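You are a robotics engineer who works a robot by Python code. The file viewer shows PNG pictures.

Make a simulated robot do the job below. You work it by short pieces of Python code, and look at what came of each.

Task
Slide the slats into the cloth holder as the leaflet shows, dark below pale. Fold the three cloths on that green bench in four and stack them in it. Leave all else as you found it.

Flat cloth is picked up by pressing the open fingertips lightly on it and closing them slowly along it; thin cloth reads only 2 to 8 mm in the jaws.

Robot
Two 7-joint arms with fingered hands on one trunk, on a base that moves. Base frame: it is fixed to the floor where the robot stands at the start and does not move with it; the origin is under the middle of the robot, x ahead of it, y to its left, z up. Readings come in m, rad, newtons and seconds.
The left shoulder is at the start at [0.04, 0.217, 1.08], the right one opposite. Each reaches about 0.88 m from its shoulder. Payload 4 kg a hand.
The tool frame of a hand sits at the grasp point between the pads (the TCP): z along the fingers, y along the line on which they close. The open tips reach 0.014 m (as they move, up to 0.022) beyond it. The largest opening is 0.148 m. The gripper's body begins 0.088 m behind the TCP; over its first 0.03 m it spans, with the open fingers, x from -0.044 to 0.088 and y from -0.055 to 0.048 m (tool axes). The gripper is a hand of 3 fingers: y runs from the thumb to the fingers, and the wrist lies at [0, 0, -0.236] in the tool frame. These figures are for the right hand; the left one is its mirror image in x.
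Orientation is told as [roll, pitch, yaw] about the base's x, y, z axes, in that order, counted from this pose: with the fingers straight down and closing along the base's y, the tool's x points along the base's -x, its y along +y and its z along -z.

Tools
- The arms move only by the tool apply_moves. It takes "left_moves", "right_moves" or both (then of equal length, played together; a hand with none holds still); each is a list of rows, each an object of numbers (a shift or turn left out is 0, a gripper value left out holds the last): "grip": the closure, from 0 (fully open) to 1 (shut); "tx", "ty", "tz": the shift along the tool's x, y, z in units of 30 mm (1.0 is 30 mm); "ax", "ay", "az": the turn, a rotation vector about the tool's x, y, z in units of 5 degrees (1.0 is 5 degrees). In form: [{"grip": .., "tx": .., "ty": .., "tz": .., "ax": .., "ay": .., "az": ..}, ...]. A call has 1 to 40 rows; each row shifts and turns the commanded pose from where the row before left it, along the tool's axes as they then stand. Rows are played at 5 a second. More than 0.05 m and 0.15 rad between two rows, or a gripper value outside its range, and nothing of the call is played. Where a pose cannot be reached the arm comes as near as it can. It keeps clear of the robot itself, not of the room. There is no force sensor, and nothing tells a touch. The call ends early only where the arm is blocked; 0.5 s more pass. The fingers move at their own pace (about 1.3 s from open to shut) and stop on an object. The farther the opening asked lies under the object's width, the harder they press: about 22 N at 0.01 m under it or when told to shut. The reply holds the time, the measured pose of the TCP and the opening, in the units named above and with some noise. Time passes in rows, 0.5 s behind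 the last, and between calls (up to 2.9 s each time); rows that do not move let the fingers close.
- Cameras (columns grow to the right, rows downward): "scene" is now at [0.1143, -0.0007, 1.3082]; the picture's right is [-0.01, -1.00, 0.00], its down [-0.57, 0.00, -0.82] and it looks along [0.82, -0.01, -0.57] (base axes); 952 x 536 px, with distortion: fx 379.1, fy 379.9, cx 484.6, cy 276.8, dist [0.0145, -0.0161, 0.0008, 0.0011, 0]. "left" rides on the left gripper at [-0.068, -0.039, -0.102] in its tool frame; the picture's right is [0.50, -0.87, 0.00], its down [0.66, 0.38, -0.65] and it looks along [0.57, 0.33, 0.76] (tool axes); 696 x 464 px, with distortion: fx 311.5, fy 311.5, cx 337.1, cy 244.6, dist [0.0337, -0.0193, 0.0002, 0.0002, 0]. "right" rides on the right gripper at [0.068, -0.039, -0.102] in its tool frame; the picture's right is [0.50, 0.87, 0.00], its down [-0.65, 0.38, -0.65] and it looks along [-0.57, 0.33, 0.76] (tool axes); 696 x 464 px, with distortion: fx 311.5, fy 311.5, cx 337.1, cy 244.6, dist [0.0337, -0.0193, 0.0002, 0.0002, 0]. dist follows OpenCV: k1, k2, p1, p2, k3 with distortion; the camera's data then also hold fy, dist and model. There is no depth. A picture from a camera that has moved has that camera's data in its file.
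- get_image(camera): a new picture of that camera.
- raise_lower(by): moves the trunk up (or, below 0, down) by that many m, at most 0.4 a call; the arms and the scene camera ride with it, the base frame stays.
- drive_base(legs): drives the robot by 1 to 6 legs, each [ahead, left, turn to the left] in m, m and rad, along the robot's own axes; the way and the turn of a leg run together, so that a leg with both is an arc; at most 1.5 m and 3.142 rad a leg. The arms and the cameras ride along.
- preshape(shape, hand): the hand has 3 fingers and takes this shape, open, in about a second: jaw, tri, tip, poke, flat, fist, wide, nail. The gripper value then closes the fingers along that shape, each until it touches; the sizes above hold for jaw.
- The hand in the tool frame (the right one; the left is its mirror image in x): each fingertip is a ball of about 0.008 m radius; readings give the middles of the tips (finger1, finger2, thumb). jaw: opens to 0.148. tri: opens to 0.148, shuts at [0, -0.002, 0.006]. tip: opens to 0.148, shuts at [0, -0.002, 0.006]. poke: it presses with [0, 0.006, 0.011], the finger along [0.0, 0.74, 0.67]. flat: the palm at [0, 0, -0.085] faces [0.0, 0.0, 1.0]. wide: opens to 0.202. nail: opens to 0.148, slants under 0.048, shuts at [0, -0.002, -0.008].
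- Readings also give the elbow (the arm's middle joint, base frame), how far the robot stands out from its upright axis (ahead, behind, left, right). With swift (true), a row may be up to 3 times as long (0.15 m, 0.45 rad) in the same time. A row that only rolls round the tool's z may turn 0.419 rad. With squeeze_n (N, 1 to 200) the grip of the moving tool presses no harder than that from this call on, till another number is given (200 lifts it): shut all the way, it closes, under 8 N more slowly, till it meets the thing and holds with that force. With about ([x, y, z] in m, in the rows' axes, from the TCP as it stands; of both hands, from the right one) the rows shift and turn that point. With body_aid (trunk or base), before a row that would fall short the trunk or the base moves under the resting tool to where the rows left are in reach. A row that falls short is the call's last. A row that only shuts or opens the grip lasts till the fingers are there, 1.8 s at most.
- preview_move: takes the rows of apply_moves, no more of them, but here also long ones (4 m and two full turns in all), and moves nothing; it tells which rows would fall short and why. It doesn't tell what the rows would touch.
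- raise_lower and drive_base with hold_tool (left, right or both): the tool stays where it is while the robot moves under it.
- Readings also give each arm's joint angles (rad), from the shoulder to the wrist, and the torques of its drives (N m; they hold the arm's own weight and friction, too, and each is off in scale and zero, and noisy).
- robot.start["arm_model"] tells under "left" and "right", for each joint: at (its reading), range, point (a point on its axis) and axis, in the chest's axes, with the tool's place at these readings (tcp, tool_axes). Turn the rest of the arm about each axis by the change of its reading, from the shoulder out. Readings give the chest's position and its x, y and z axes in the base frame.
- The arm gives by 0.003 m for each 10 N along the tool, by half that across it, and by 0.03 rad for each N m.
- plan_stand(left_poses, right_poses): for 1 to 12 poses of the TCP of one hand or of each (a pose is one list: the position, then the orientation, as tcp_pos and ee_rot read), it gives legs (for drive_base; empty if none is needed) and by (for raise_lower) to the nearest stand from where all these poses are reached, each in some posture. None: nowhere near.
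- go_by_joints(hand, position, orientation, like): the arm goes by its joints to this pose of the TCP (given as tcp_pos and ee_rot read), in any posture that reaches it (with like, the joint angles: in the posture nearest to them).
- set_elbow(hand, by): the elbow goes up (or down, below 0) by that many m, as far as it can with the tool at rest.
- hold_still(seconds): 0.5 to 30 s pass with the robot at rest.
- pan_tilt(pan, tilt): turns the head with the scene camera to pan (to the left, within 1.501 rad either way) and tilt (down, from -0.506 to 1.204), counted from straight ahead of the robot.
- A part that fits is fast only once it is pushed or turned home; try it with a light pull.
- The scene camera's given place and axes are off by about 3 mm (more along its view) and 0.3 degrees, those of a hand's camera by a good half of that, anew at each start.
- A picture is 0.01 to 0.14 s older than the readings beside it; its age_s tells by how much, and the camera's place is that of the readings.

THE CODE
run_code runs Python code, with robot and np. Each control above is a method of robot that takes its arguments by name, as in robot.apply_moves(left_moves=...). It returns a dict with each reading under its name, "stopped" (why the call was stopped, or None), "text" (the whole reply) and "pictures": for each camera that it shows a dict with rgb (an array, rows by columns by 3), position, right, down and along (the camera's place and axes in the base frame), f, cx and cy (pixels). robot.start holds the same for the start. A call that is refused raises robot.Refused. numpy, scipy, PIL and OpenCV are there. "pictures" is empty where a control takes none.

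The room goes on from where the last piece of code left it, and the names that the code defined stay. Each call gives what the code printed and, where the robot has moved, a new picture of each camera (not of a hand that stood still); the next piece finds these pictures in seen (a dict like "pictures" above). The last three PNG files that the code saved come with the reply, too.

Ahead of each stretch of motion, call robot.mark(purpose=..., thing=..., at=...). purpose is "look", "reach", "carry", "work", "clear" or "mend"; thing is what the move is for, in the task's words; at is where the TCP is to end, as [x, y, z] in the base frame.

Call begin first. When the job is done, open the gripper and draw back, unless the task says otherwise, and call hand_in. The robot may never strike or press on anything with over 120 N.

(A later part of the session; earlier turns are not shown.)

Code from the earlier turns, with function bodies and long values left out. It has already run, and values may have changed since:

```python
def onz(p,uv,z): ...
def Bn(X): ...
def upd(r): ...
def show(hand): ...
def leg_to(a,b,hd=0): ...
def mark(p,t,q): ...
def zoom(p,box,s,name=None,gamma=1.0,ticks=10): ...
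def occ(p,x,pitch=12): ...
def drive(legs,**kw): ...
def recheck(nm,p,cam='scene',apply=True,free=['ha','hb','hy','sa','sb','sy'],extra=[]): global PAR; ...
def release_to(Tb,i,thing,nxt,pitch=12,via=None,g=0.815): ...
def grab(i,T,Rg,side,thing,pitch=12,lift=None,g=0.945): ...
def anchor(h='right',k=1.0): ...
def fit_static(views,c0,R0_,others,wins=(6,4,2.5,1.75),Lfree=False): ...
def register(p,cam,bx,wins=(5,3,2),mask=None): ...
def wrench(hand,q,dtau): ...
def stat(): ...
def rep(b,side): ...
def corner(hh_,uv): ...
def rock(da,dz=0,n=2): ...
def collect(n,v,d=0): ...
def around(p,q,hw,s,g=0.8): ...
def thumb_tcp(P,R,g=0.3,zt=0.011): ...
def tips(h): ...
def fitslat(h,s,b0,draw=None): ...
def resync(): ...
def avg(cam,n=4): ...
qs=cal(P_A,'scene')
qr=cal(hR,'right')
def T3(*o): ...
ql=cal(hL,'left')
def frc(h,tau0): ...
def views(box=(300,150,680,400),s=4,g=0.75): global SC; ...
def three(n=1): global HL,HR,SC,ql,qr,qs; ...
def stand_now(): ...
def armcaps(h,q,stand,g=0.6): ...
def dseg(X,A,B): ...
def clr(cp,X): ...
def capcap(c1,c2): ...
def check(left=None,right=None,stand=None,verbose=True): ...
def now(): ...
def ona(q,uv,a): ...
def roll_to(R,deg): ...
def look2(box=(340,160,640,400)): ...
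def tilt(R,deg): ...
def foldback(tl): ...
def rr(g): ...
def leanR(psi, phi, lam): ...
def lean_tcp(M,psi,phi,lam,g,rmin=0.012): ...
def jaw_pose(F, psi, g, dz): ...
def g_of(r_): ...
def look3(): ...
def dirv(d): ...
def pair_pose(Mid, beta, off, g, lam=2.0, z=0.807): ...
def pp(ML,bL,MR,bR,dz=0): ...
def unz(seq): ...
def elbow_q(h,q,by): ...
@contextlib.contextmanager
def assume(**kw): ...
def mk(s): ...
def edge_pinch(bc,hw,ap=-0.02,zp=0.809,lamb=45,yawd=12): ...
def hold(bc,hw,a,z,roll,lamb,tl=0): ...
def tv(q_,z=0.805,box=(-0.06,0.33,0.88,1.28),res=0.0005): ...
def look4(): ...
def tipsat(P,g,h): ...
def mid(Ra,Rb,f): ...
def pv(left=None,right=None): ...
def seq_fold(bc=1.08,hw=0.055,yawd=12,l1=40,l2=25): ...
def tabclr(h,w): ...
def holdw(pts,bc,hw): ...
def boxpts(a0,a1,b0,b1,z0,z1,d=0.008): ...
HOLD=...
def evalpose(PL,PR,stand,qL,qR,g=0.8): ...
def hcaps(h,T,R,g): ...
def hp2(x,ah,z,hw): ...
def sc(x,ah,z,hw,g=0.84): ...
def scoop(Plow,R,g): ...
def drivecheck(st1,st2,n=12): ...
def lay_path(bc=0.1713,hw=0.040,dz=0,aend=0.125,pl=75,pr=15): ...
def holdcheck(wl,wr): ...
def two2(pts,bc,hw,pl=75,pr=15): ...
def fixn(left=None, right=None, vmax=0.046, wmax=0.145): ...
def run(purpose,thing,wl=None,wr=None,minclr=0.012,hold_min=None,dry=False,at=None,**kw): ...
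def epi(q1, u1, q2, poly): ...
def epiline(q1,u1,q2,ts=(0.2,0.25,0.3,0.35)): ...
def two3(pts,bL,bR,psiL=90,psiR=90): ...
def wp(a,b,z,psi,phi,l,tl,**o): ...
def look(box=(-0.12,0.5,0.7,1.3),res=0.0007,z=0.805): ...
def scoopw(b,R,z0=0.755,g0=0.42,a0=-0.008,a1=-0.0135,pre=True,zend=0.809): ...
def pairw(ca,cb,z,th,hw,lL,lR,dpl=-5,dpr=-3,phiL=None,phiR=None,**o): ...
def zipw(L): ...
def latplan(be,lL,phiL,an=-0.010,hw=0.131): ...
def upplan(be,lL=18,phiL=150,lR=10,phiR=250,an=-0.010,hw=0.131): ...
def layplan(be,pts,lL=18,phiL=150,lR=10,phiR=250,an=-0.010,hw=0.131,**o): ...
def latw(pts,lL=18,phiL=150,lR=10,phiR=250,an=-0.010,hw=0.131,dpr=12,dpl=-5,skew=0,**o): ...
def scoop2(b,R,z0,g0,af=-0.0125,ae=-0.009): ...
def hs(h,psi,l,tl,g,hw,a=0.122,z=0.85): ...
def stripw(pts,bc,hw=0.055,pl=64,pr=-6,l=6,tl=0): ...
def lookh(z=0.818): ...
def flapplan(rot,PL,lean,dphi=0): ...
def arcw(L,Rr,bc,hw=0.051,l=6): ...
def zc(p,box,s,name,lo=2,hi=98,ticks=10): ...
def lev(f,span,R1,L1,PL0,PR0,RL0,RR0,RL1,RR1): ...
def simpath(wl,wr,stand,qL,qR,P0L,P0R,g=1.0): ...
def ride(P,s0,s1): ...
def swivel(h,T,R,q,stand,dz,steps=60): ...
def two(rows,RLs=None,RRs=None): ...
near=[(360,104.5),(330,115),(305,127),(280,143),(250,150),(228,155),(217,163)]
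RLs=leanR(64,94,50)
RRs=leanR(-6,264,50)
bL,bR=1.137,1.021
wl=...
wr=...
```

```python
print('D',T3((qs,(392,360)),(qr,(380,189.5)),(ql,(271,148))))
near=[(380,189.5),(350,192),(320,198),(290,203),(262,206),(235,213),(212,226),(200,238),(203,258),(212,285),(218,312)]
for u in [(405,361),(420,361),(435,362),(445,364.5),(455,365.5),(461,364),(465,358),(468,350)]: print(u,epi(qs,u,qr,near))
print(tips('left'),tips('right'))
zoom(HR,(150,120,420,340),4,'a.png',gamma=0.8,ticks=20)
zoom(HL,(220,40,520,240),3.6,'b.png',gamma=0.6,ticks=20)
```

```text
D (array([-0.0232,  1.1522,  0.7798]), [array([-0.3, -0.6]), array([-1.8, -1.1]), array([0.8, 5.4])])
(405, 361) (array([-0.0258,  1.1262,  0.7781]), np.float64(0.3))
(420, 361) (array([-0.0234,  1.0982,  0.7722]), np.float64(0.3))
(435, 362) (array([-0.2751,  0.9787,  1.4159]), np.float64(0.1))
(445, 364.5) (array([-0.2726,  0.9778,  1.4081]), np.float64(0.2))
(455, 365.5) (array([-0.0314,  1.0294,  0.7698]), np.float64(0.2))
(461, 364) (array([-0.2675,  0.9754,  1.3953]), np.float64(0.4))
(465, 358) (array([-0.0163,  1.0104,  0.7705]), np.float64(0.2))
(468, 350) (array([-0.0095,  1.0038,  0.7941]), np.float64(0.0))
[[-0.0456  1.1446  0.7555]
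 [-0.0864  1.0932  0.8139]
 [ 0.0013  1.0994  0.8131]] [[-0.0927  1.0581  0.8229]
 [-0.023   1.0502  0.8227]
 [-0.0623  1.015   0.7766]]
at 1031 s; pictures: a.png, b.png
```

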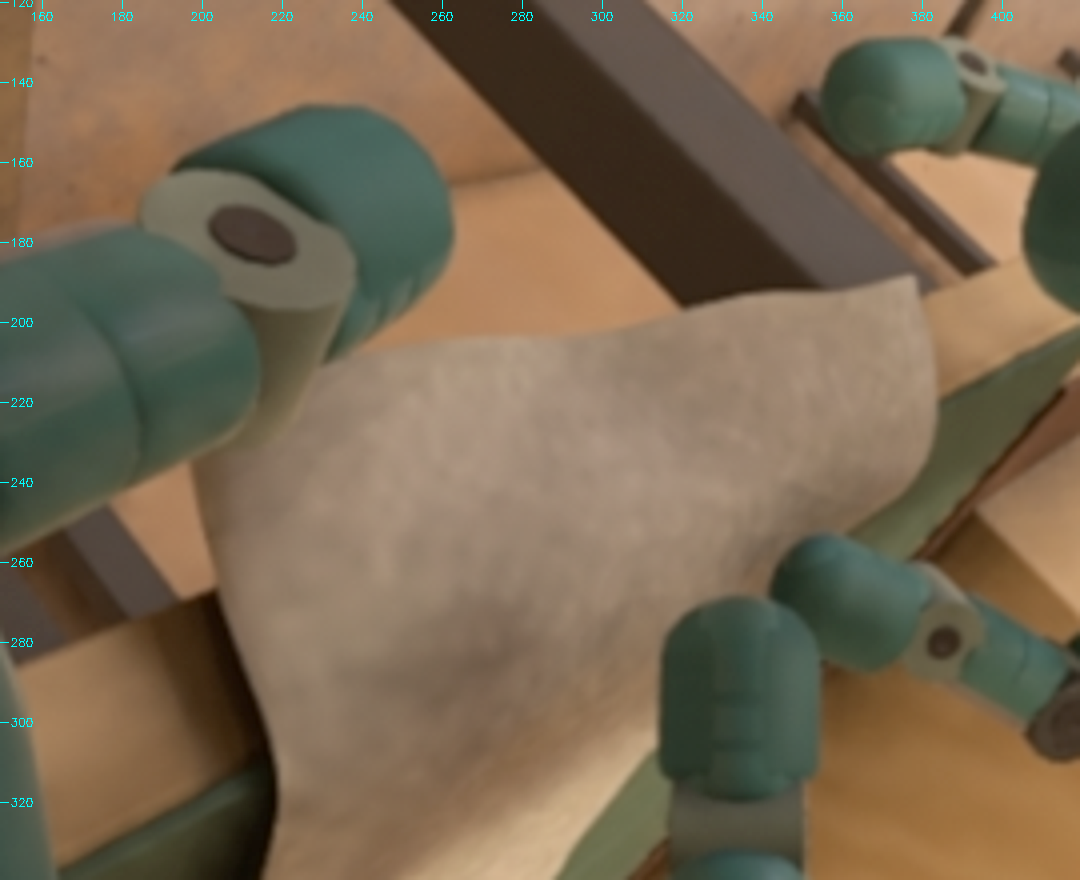

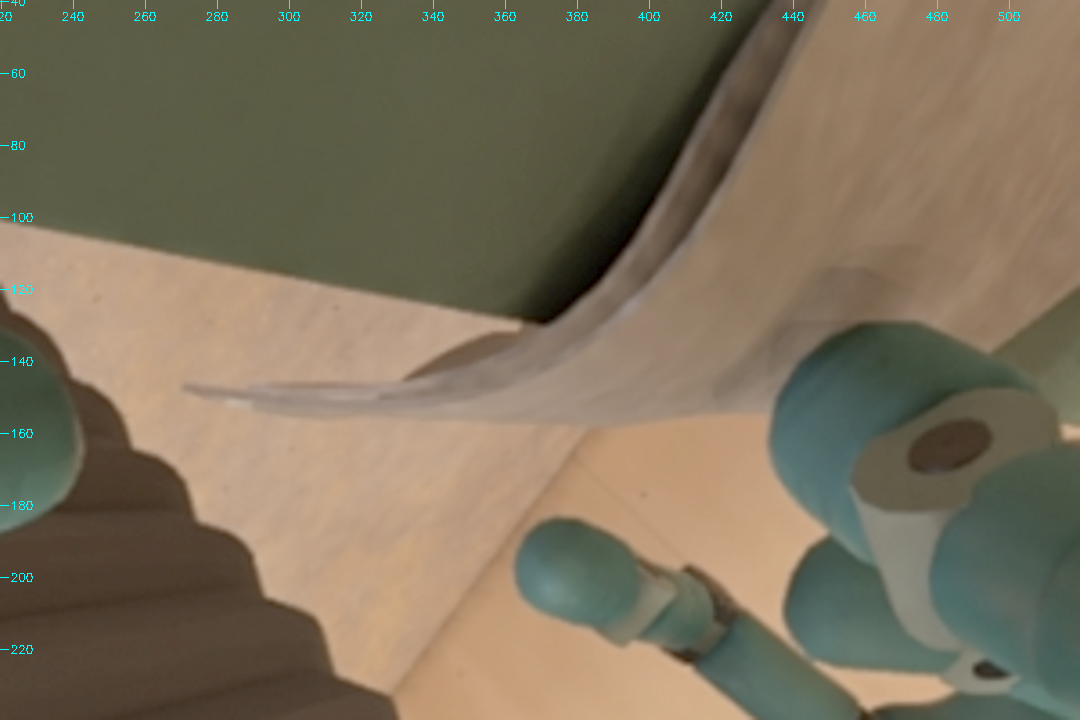

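```python
def S(p,R,g,n): return (scoop(p,R,g),R,dict(n=n,g=g))
wl=[S((-0.042,bL+0.002,0.762),RLs,0.42,1),S((-0.008,bL,0.762),RLs,0.42,3),S((-0.0118,bL,0.777),RLs,0.51,2),S((-0.0125,bL,0.798),RLs,0.72,3),S((-0.012,bL,0.810),RLs,1.0,3),(None,None,dict(n=11))]
wr=[S((-0.058,0.985,0.756),RRs,0.36,3),S((-0.008,0.984,0.755),RRs,0.33,4),(None,None,dict(n=2)),S((-0.008,1.023,0.755),RRs,0.33,3),S((-0.0135,1.023,0.775),RRs,0.47,2),S((-0.017,1.023,0.798),RRs,0.68,3),S((-0.018,1.023,0.811),RRs,1.0,3),(None,None,dict(n=3))]
print(tabclr('left',wl),tabclr('right',wr))
if run('reach','grey cloth (folded end)',wl,wr,minclr=0.004):
    three(4)
    zoom(SC,(340,220,520,400),5.5,'a.png',gamma=0.8)
```

```text
[ 0.012  0.012  0.011 -0.     0.002  0.004  0.004  0.004  0.005  0.004  0.005  0.007  0.007  0.007  0.007  0.007  0.007  0.007  0.007  0.007  0.007  0.007
  0.007] [0.019 0.014 0.011 0.011 0.011 0.012 0.    0.    0.    0.    0.    0.    0.003 0.006 0.007 0.008 0.009 0.009 0.011 0.013 0.013 0.013 0.013]
32 rows; min {'L-tote': (0.033, 14), 'L-leaf': (0.296, 6), 'R-leaf': (0.069, 6), 'R-tote': (0.205, 11), 'L-R': (0.007, 11), 'ikL': (-0.0, 8), 'ikR': (-0.0, 11), 'jmL': (0.754, 2), 'jmR': (0.66, 0)} q [ 0.92  0.98 -1.72  1.69 -1.03  0.57 -0.67] [ 0.43  0.44 -1.01  1.78  1.34 -1.02 -0.35]
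left [-0.0104  1.1376  0.8196] [-30.83  41.45  51.89] gap 0.0001 q [ 0.92  0.99 -1.71  1.7  -1.04  0.56 -0.66]
   err mm [ 1.5  1.1 -0.4] deg [ 0.07 -0.09 -0.15]
right [-0.0185  1.025   0.8211] [49.87  0.13 -6.24] gap 0.0 q [ 0.43  0.44 -1.01  1.8   1.31 -1.03 -0.33]
   err mm [-0.6  1.5  0.1] deg [-0.11  0.14 -0.24]
at 1039 s; pictures: scene, right, left, a.png
```

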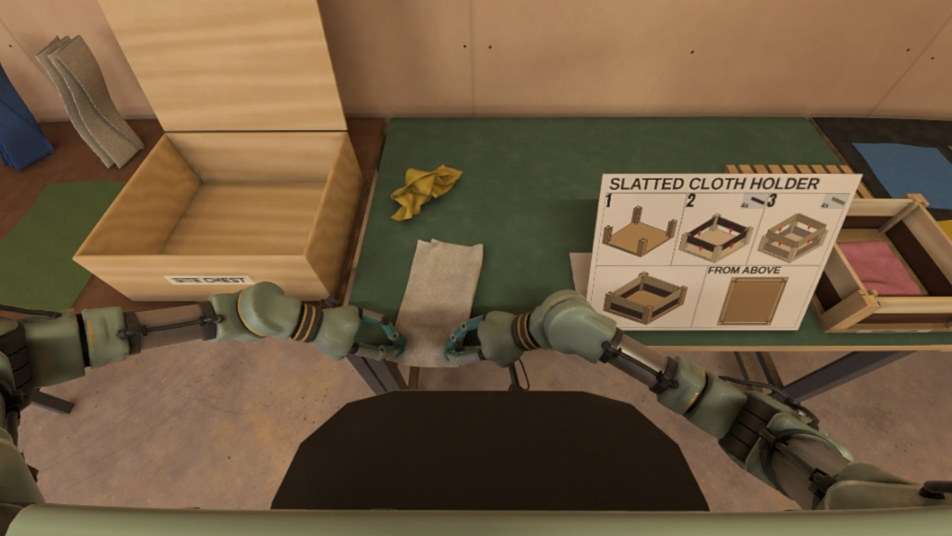

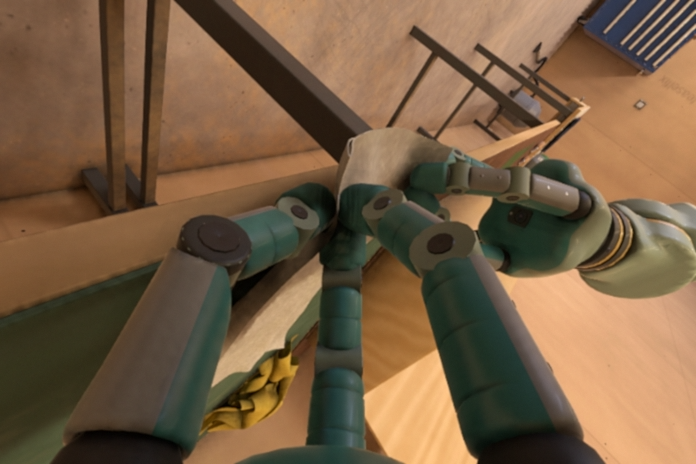

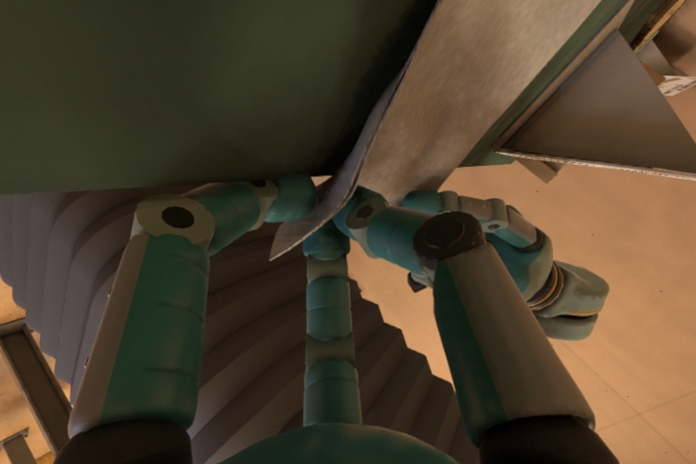

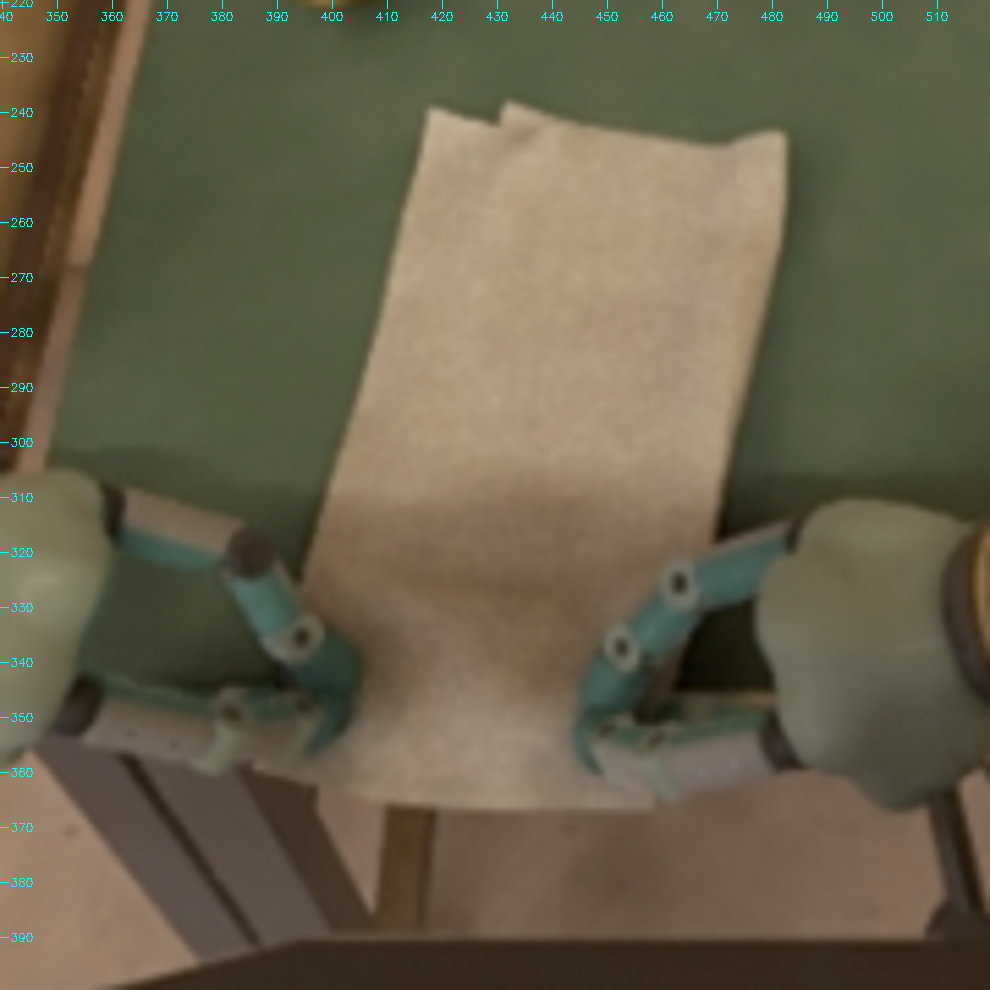

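```python
wl,wr=stripw([(-0.008,0.86,dict(l=44,hw=0.055,n=2,sk=0.003)),(0.03,0.95,dict(l=28,hw=0.053,n=4,sk=0.002)),(0.075,1.05,dict(l=14,hw=0.051,n=4)),(0.075,1.13,dict(l=8,n=3,bc=1.07)),(0.01,1.225,dict(l=8,n=7,bc=0.975))],1.081,hw=0.0505,l=8)
wl.append((None,None,dict(n=3)));wr.append((None,None,dict(n=3)))
if run('carry','grey cloth',wl,wr,minclr=0.004):
    three(4)
    zoom(SC,(380,100,600,380),3.6,'a.png',gamma=0.8)
```

```text
23 rows; min {'L-tote': (0.026, 2), 'L-leaf': (0.312, 17), 'R-leaf': (0.099, 0), 'R-tote': (0.244, 6), 'L-R': (0.022, 15), 'ikL': (-0.0, 3), 'ikR': (-0.0, 2), 'jmL': (0.439, 9), 'jmR': (0.244, 19)} q [ 2.27  0.44 -1.93  1.91 -1.36  1.46  0.39] [ 1.83  0.43 -1.33  1.89  2.62 -2.06  0.77]
left [0.0107 1.0235 1.2264] [-3.82  6.87 64.  ] gap 0.0001 q [ 2.29  0.45 -1.93  1.92 -1.35  1.46  0.41]
   err mm [ 0.7 -2.   1.4] deg [ 0.15 -0.12  0.24]
right [0.0094 0.927  1.2246] [ 8.18  0.43 -6.03] gap 0.0 q [ 1.86  0.43 -1.34  1.91  2.62 -2.05  0.78]
   err mm [-0.6  2.5 -0.4] deg [ 0.19 -0.14 -0.07]
at 1044 s; pictures: scene, right, left, a.png
```

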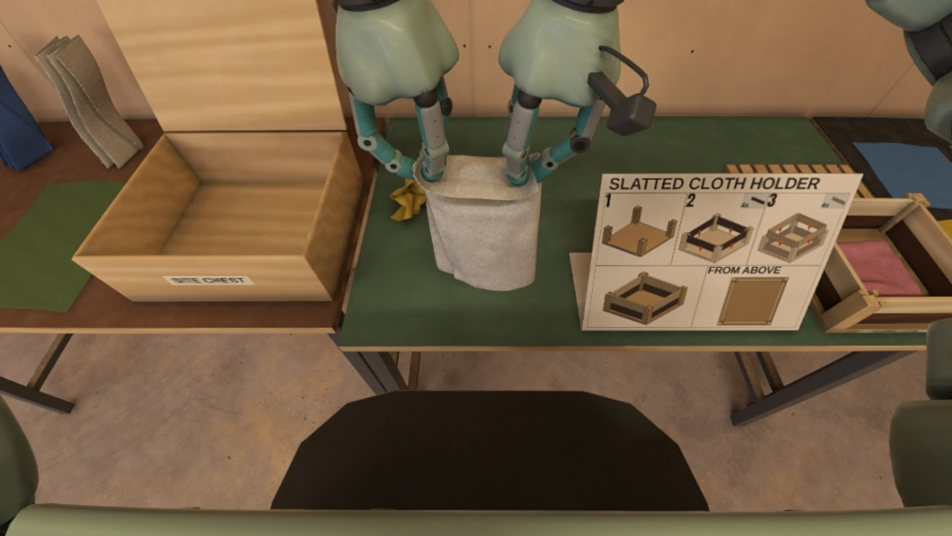

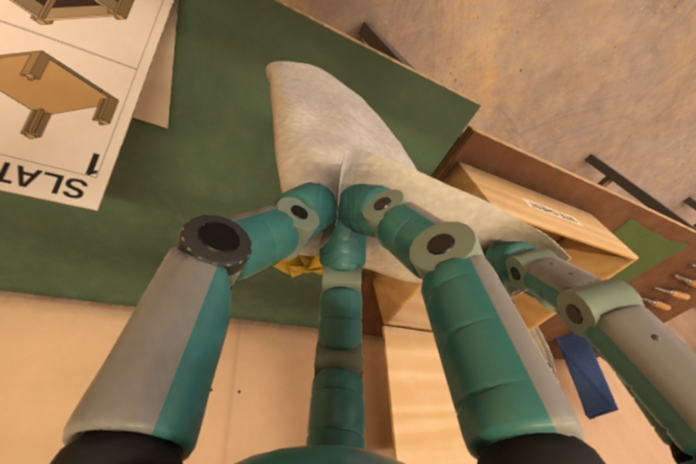

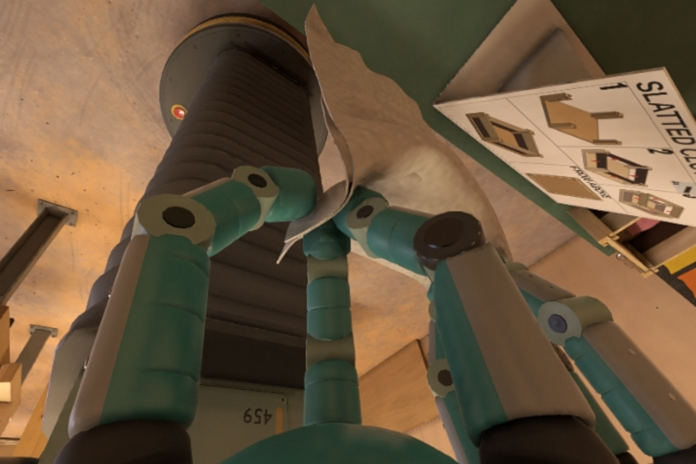

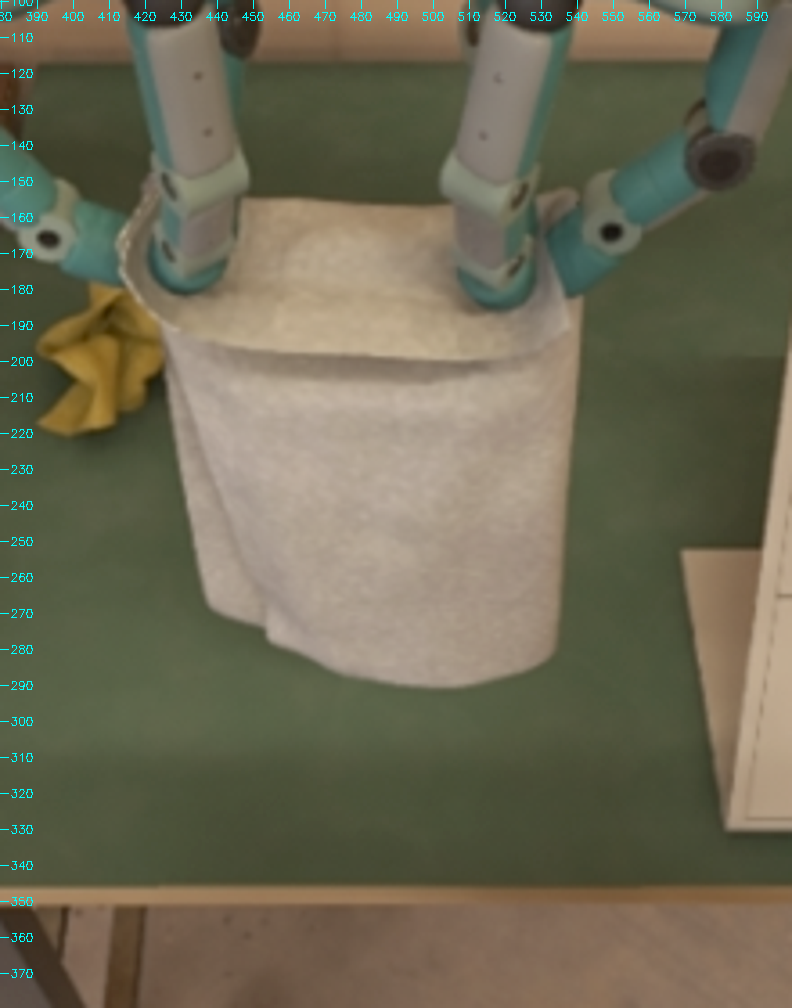

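```python
print(T3((qs,(437,268)),(ql,(314,5))),T3((qs,(533,281)),(qr,(267,66))))
s0=stand_now();print(s0,drivecheck(s0,(s0[0],0.27,s0[2],0),30),drivecheck((s0[0],0.27,s0[2],0),(s0[0]+0.06,0.175,s0[2],0)))
```

```text
(array([0.0477, 1.043 , 0.9903]), [array([ 2.1, -0.7]), array([-4. , -1.3])]) (array([0.0265, 0.8958, 0.9844]), [array([-0.4, -0.2]), array([-0.6, -0.7])])
(np.float64(-0.3922167557549838), np.float64(0.9656383764258551), np.float64(1.2813), np.float64(0.21459432922098048)) [0.217 0.368 0.303] [0.208 0.814 0.302]
at 1044 s; pictures: none, as the robot has not moved
```

```python
mark('carry','grey cloth',np.array([0.07,0.18,1.225]))
drive([leg_to(-0.405,0.27,0),[0.06,-0.105,0]]);resync();print(stand_now());show('left');show('right')
upd(robot.hold_still(seconds=0.8));three(4)
zoom(SC,(340,80,640,380),3.2,'a.png',gamma=0.8)
```

```text
base [-0.3501  0.1659 -0.0183] -1.0
(np.float64(-0.3466890017757265), np.float64(0.1672968557609179), np.float64(1.2821), np.float64(-1.0459128200668317))
left [0.0621 0.2152 1.2264] [-3.91  7.1  62.73] gap 0.0001 q [ 2.29  0.45 -1.93  1.92 -1.35  1.46  0.41]
right [0.057  0.1186 1.2246] [ 8.07  0.33 -7.27] gap 0.0 q [ 1.86  0.43 -1.34  1.91  2.62 -2.04  0.78]
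at 1053 s; pictures: scene, right, left, a.png
```

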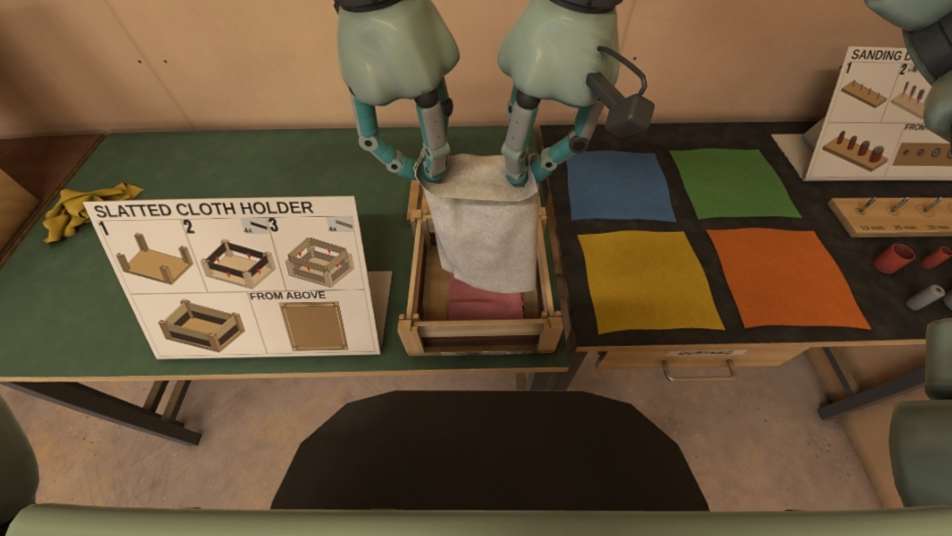

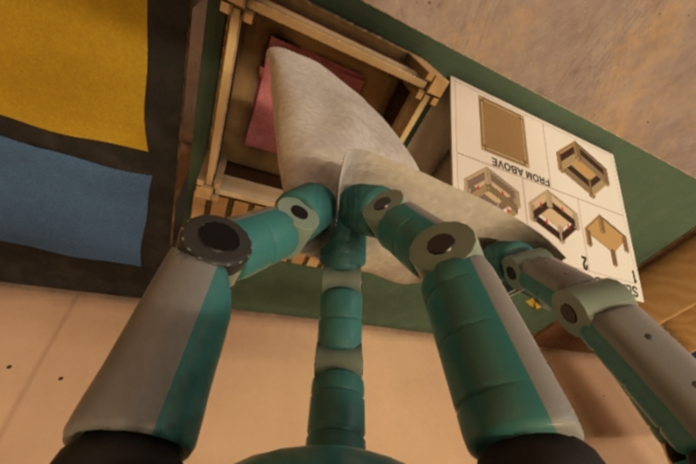

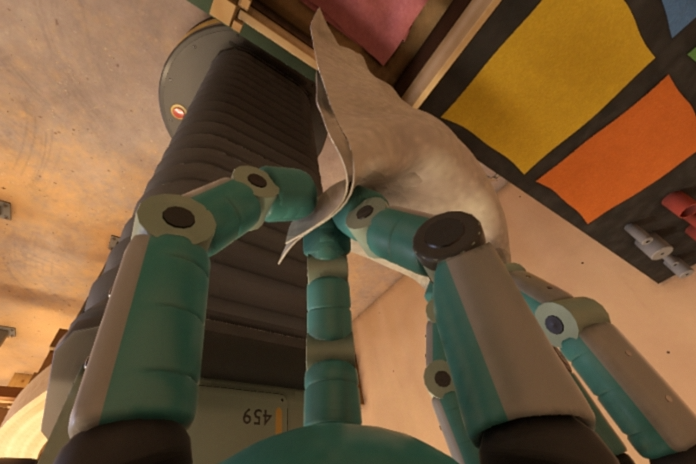

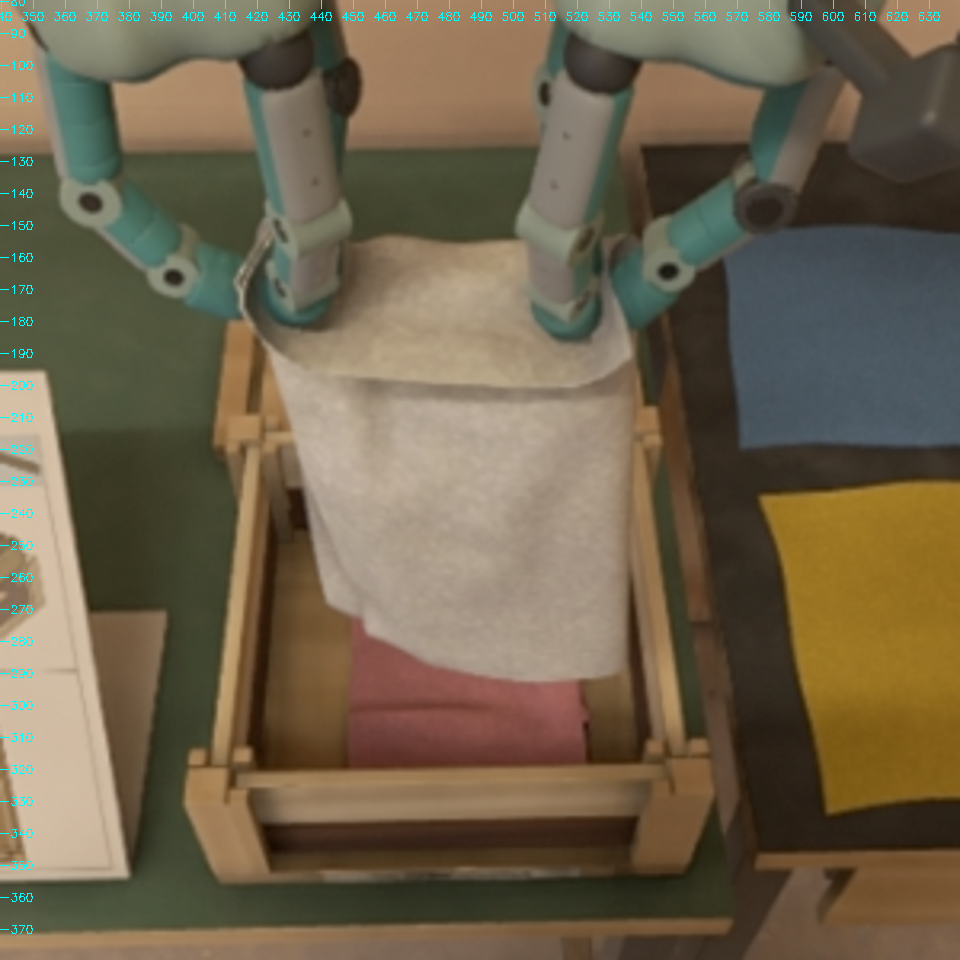

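```python
BC=0.168
wl,wr=stripw([(0.072,1.16,dict(n=3,l=7.5)),(0.074,1.088,dict(n=4,sk=-0.003))],BC,hw=0.0495,l=7)
wl.append((None,None,dict(n=3)));wr.append((None,None,dict(n=3)))
if run('carry','grey cloth',wl,wr,minclr=0.004):
    three(4)
    zoom(SC,(380,180,600,380),4.6,'a.png',gamma=0.8)
    zoom(HR,(150,0,450,260),3.4,'b.png',gamma=0.7,ticks=20)
    zoom(HL,(200,0,540,260),3,'c.png',gamma=0.7,ticks=20)
```

```text
10 rows; min {'L-tote': (0.856, 6), 'L-leaf': (0.128, 6), 'R-leaf': (0.219, 6), 'R-tote': (1.142, 6), 'L-R': (0.016, 6), 'ikL': (-0.0, 0), 'ikR': (-0.0, 0), 'jmL': (0.494, 6), 'jmR': (0.308, 0)} q [ 2.05  0.41 -2.07  2.01 -1.58  1.19  0.66] [ 1.51  0.42 -1.37  1.95  2.26 -2.    0.7 ]
left [0.0677 0.2189 1.0881] [-3.45  6.27 63.65] gap 0.0001 q [ 2.05  0.42 -2.05  2.04 -1.6   1.21  0.68]
   err mm [-3.3  1.4  0.1] deg [-0.15 -0.1  -0.16]
right [0.0766 0.1204 1.0885] [ 7.33  0.77 -5.72] gap 0.0 q [ 1.53  0.43 -1.38  1.97  2.26 -1.98  0.7 ]
   err mm [-0.4  1.9  0.5] deg [0.37 0.24 0.25]
at 1055 s; pictures: scene, right, left, a.png, b.png, c.png
```

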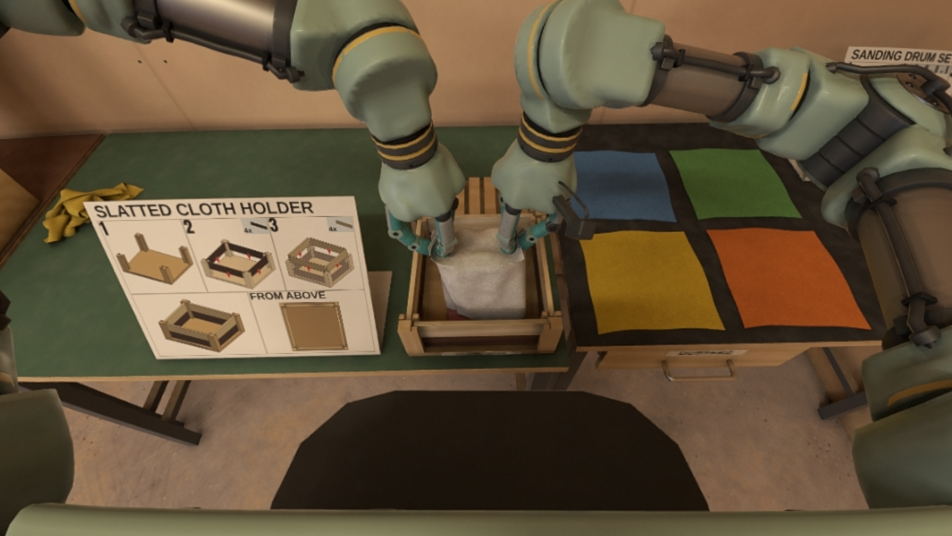

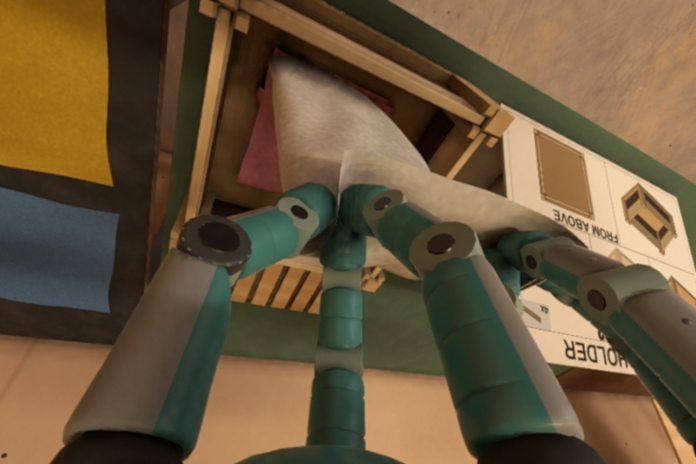

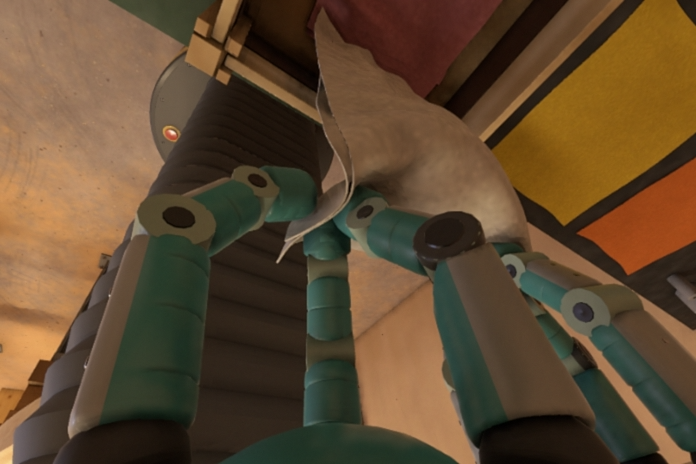

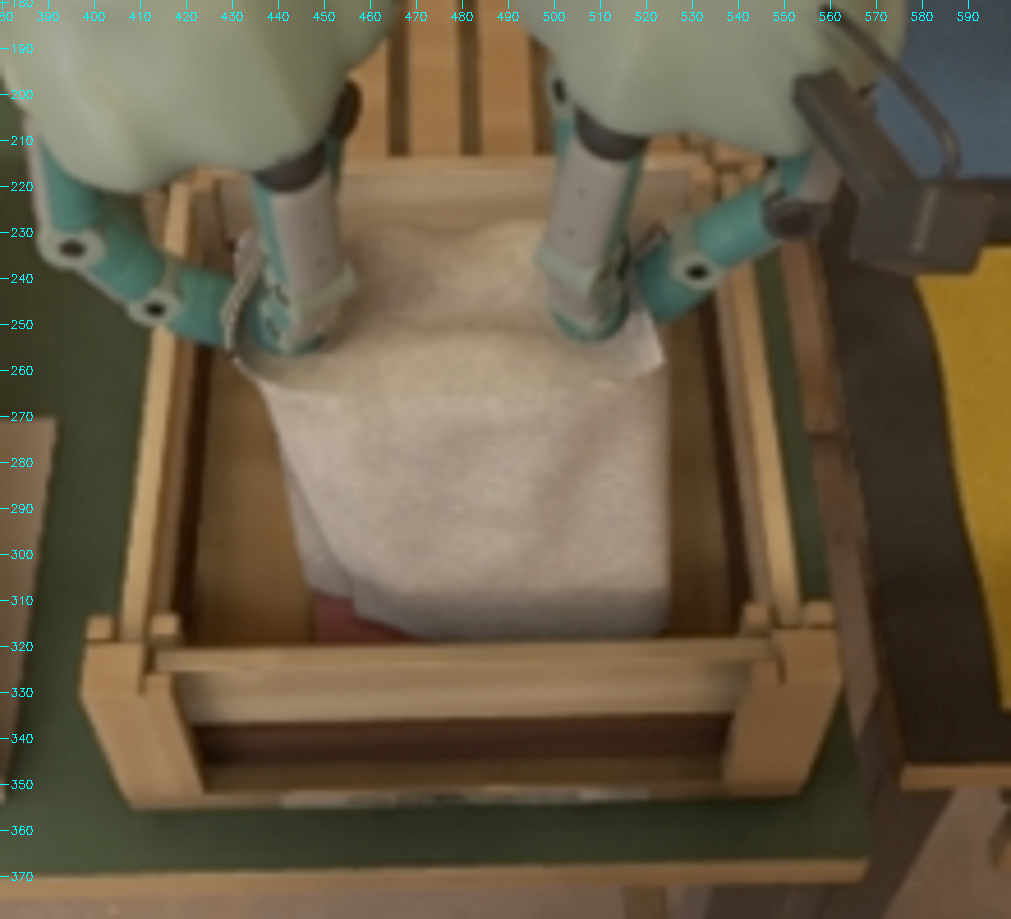

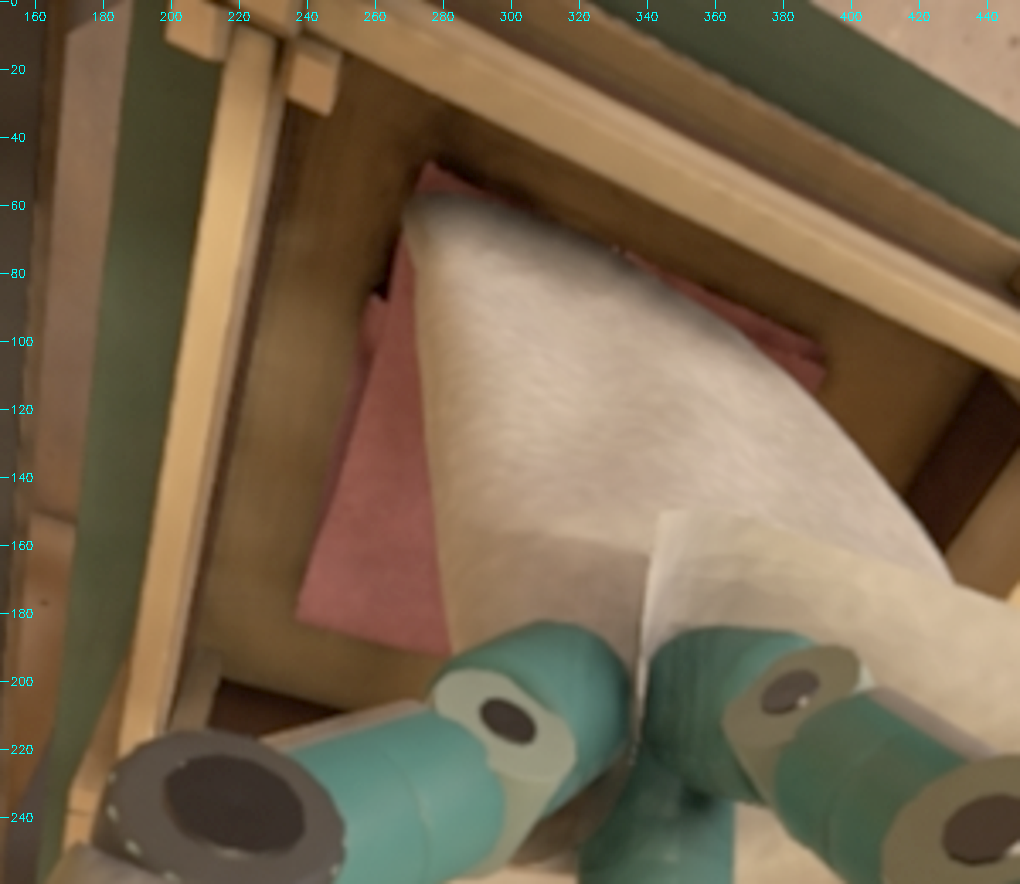

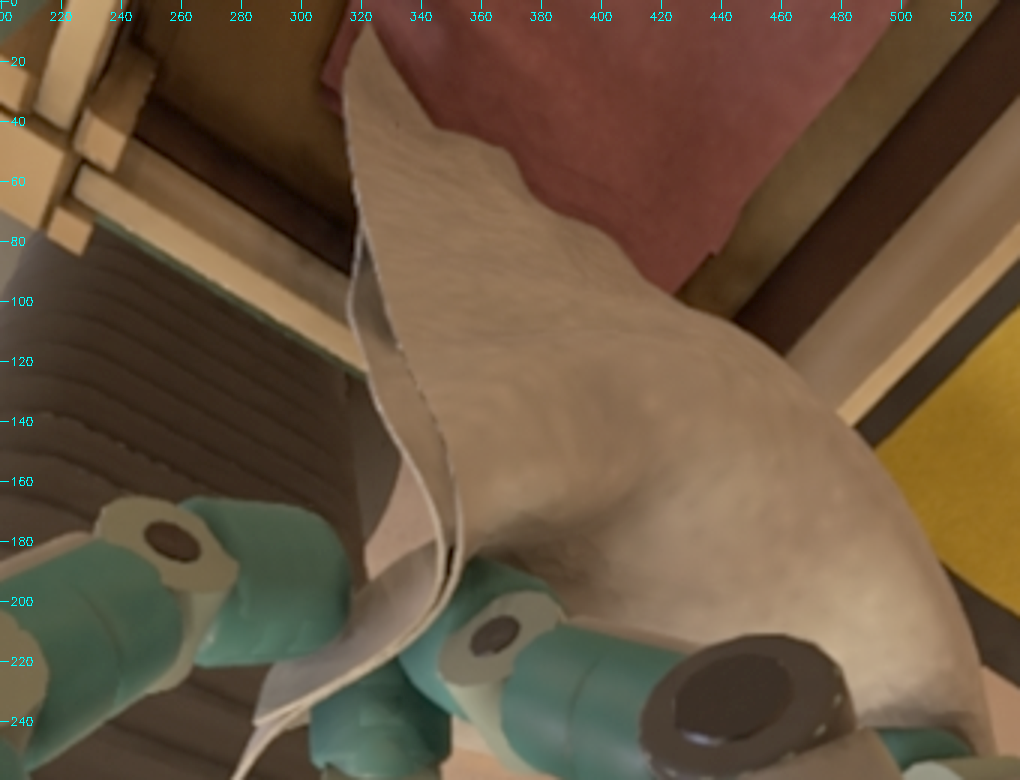

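```python
print('L corner',T3((qs,(446.5,308)),(ql,(323,8))),'R corner',T3((qs,(524.5,315.5)),(qr,(268,62))))
for u in [(276,47),(392,108),(237,181)]: print(u,Bn(onz(qr,np.array(u,float),0.826)).round(3))
```

```text
L corner (array([0.1063, 0.2321, 0.8457]), [array([ 1.5, -0.6]), array([-3.4, -1. ])]) R corner (array([0.0917, 0.0863, 0.8364]), [array([-0.3, -0.1]), array([-0.4, -0.5])])
(276, 47) [0.079 0.091 0.826]
(392, 108) [0.085 0.229 0.826]
(237, 181) [0.241 0.088 0.826]
at 1055 s; pictures: none, as the robot has not moved
```

```python
BC=0.169
wl,wr=stripw([(0.082,1.073,dict(n=2,sk=-0.003)),(0.12,1.063,dict(n=3,sk=-0.002)),(0.16,1.045,dict(n=3)),(0.255,0.968,dict(n=7))],BC,hw=0.0495,l=7)
wl.append((None,None,dict(n=2)));wr.append((None,None,dict(n=2)))
if run('work','grey cloth (second fold)',wl,wr,minclr=0.004,hold_min=0.005):
    three(4)
    zoom(SC,(380,180,600,380),4.6,'a.png',gamma=0.8)
    lookh(0.835)
```

```text
17 rows; min {'L-tote': (0.848, 3), 'L-leaf': (0.063, 9), 'R-leaf': (0.192, 11), 'R-tote': (1.127, 14), 'L-R': (0.016, 7), 'ikL': (-0.0, 1), 'ikR': (-0.0, 1), 'jmL': (0.452, 12), 'jmR': (0.555, 14)} q [ 1.66  0.19 -2.11  1.1  -1.48  1.26 -0.01] [ 1.27  0.15 -1.21  1.03  1.86 -1.93 -0.05]
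holder [0.051 0.051]
left [0.255  0.2194 0.9665] [-3.32  6.26 63.72] gap 0.0001 q [ 1.69  0.2  -2.12  1.15 -1.48  1.24  0.01]
   err mm [ 0.   0.9 -1.5] deg [-0.09  0.02 -0.1 ]
right [0.253  0.122  0.9666] [ 7.45  0.71 -5.75] gap 0.0 q [ 1.27  0.17 -1.21  1.08  1.87 -1.94 -0.02]
   err mm [-2.   2.5 -1.4] deg [0.48 0.18 0.22]
at 1059 s; pictures: scene, right, left, a.png, b.png
```

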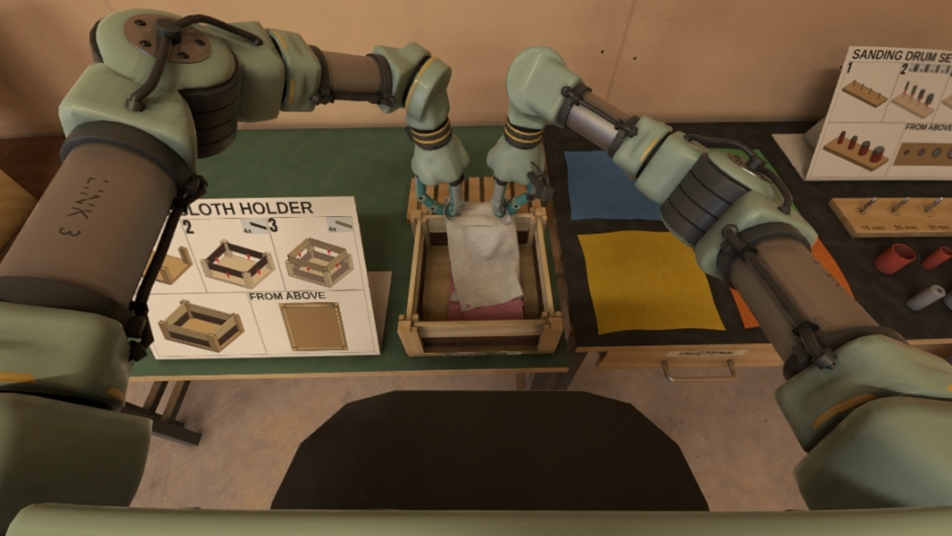

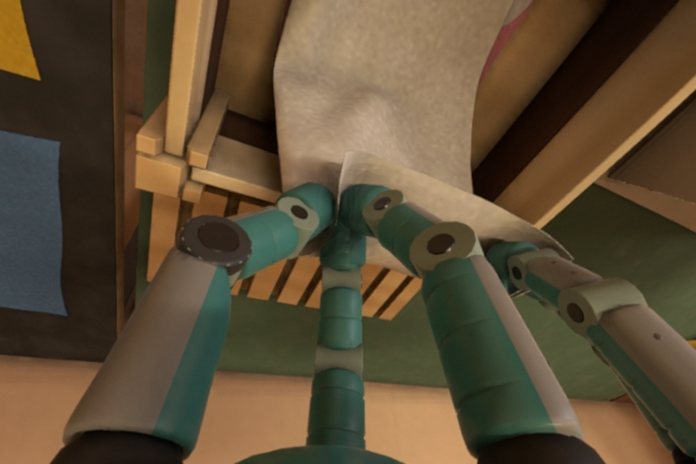

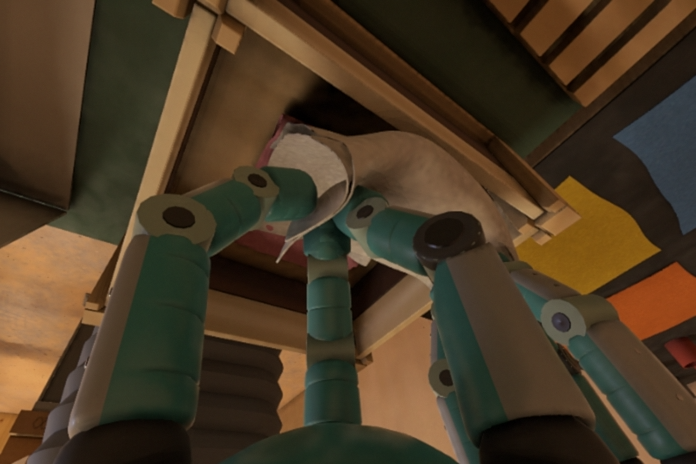

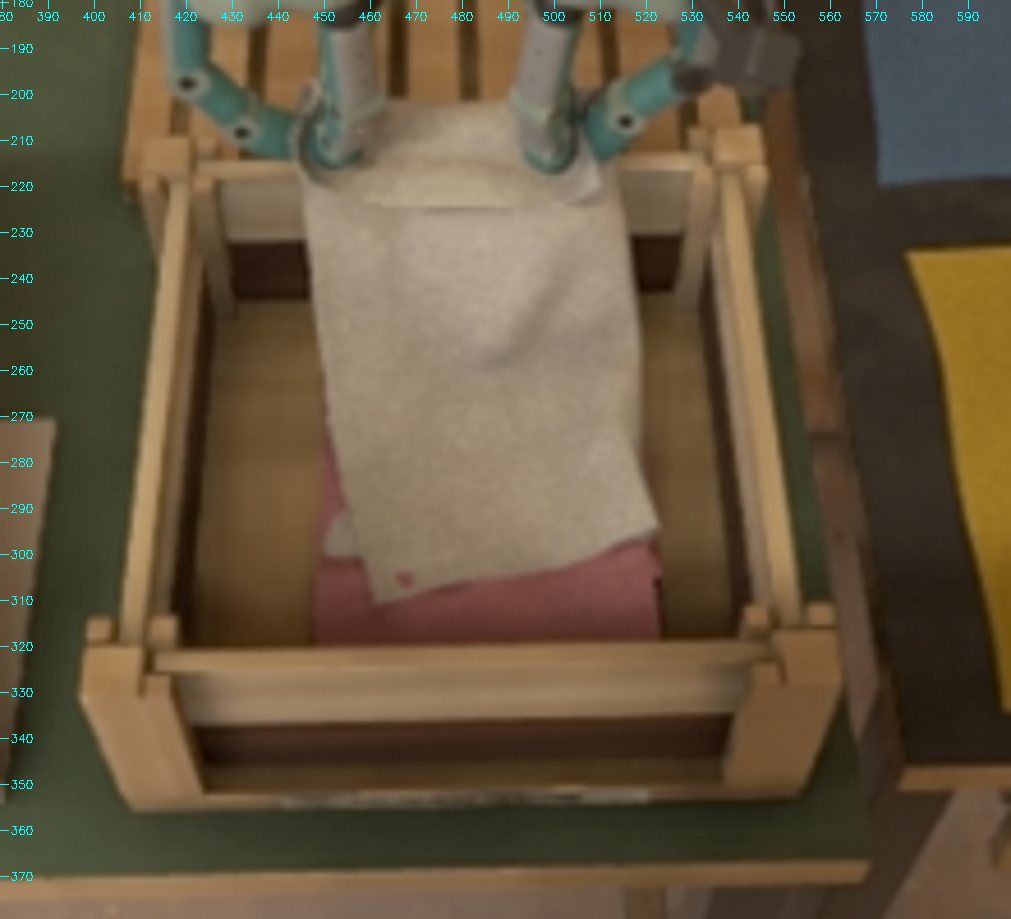

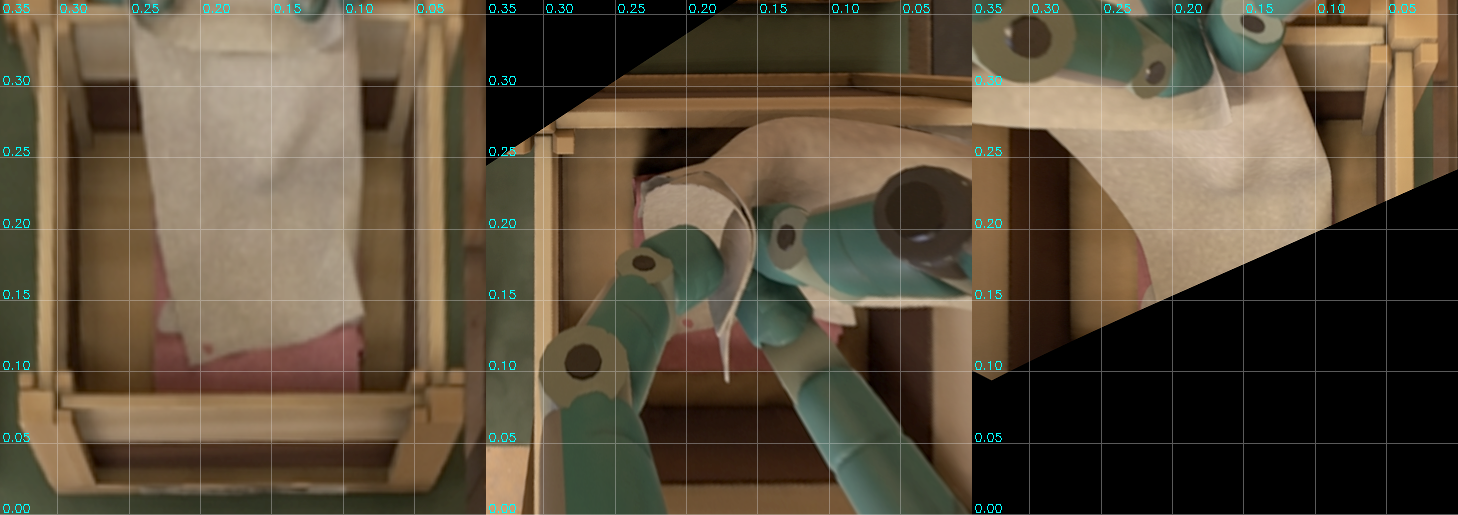

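```python
def fit(aL_,aR_,bc,z,pl,pr,l,g,hw=0.0495,ll=None,lr=None):
    PLx=(np.array([aL_,bc+hw,z]),leanR(pl,92,l if ll is None else ll));PRx=(np.array([aR_,bc-hw,z]),leanR(pr,268,l if lr is None else lr))
    cl,cr=hcaps('left',*PLx,g),hcaps('right',*PRx,g)
    return np.round([clr(cl,HOLD),clr(cr,HOLD),capcap(cl,cr)],3)
for z in(0.866,0.875):
  for pl,pr,ll,lr in [(64,-6,7,7),(64,-6,9,3),(64,20,7,6),(64,40,7,6),(80,40,6,6),(64,-25,7,6),(64,-40,7,6),(64,-6,12,0)]:
    print(z,pl,pr,ll,lr,fit(0.157,0.172,0.161,z,pl,pr,6,1.0,ll=ll,lr=lr),fit(0.157,0.172,0.161,z+0.004,pl,pr,6,0.72,ll=ll,lr=lr))
```

```text
0.866 64 -6 7 7 [ 0.01  -0.01   0.017] [ 0.005 -0.011  0.017]
0.866 64 -6 9 3 [ 0.009 -0.008  0.013] [ 0.004 -0.008  0.013]
0.866 64 20 7 6 [ 0.01  -0.008  0.015] [ 0.005 -0.01   0.014]
0.866 64 40 7 6 [0.01  0.001 0.013] [ 0.005 -0.002  0.008]
0.866 80 40 6 6 [0.013 0.001 0.013] [ 0.009 -0.002  0.013]
0.866 64 -25 7 6 [ 0.01  -0.005  0.015] [ 0.005 -0.009  0.015]
0.866 64 -40 7 6 [0.01  0.001 0.015] [ 0.005 -0.002  0.015]
0.866 64 -6 12 0 [ 0.007 -0.005  0.013] [ 0.002 -0.005  0.013]
0.875 64 -6 7 7 [ 0.01  -0.008  0.017] [ 0.008 -0.006  0.017]
0.875 64 -6 9 3 [ 0.009 -0.004  0.013] [ 0.006 -0.003  0.013]
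0.875 64 20 7 6 [ 0.01  -0.005  0.015] [ 0.008 -0.004  0.014]
0.875 64 40 7 6 [0.01  0.002 0.013] [0.008 0.003 0.008]
0.875 80 40 6 6 [0.014 0.002 0.013] [0.012 0.003 0.013]
0.875 64 -25 7 6 [ 0.01  -0.003  0.015] [ 0.008 -0.002  0.015]
0.875 64 -40 7 6 [0.01  0.002 0.015] [0.008 0.003 0.015]
0.875 64 -6 12 0 [ 0.007 -0.     0.013] [ 0.003 -0.     0.013]
at 1059 s; pictures: none, as the robot has not moved
```

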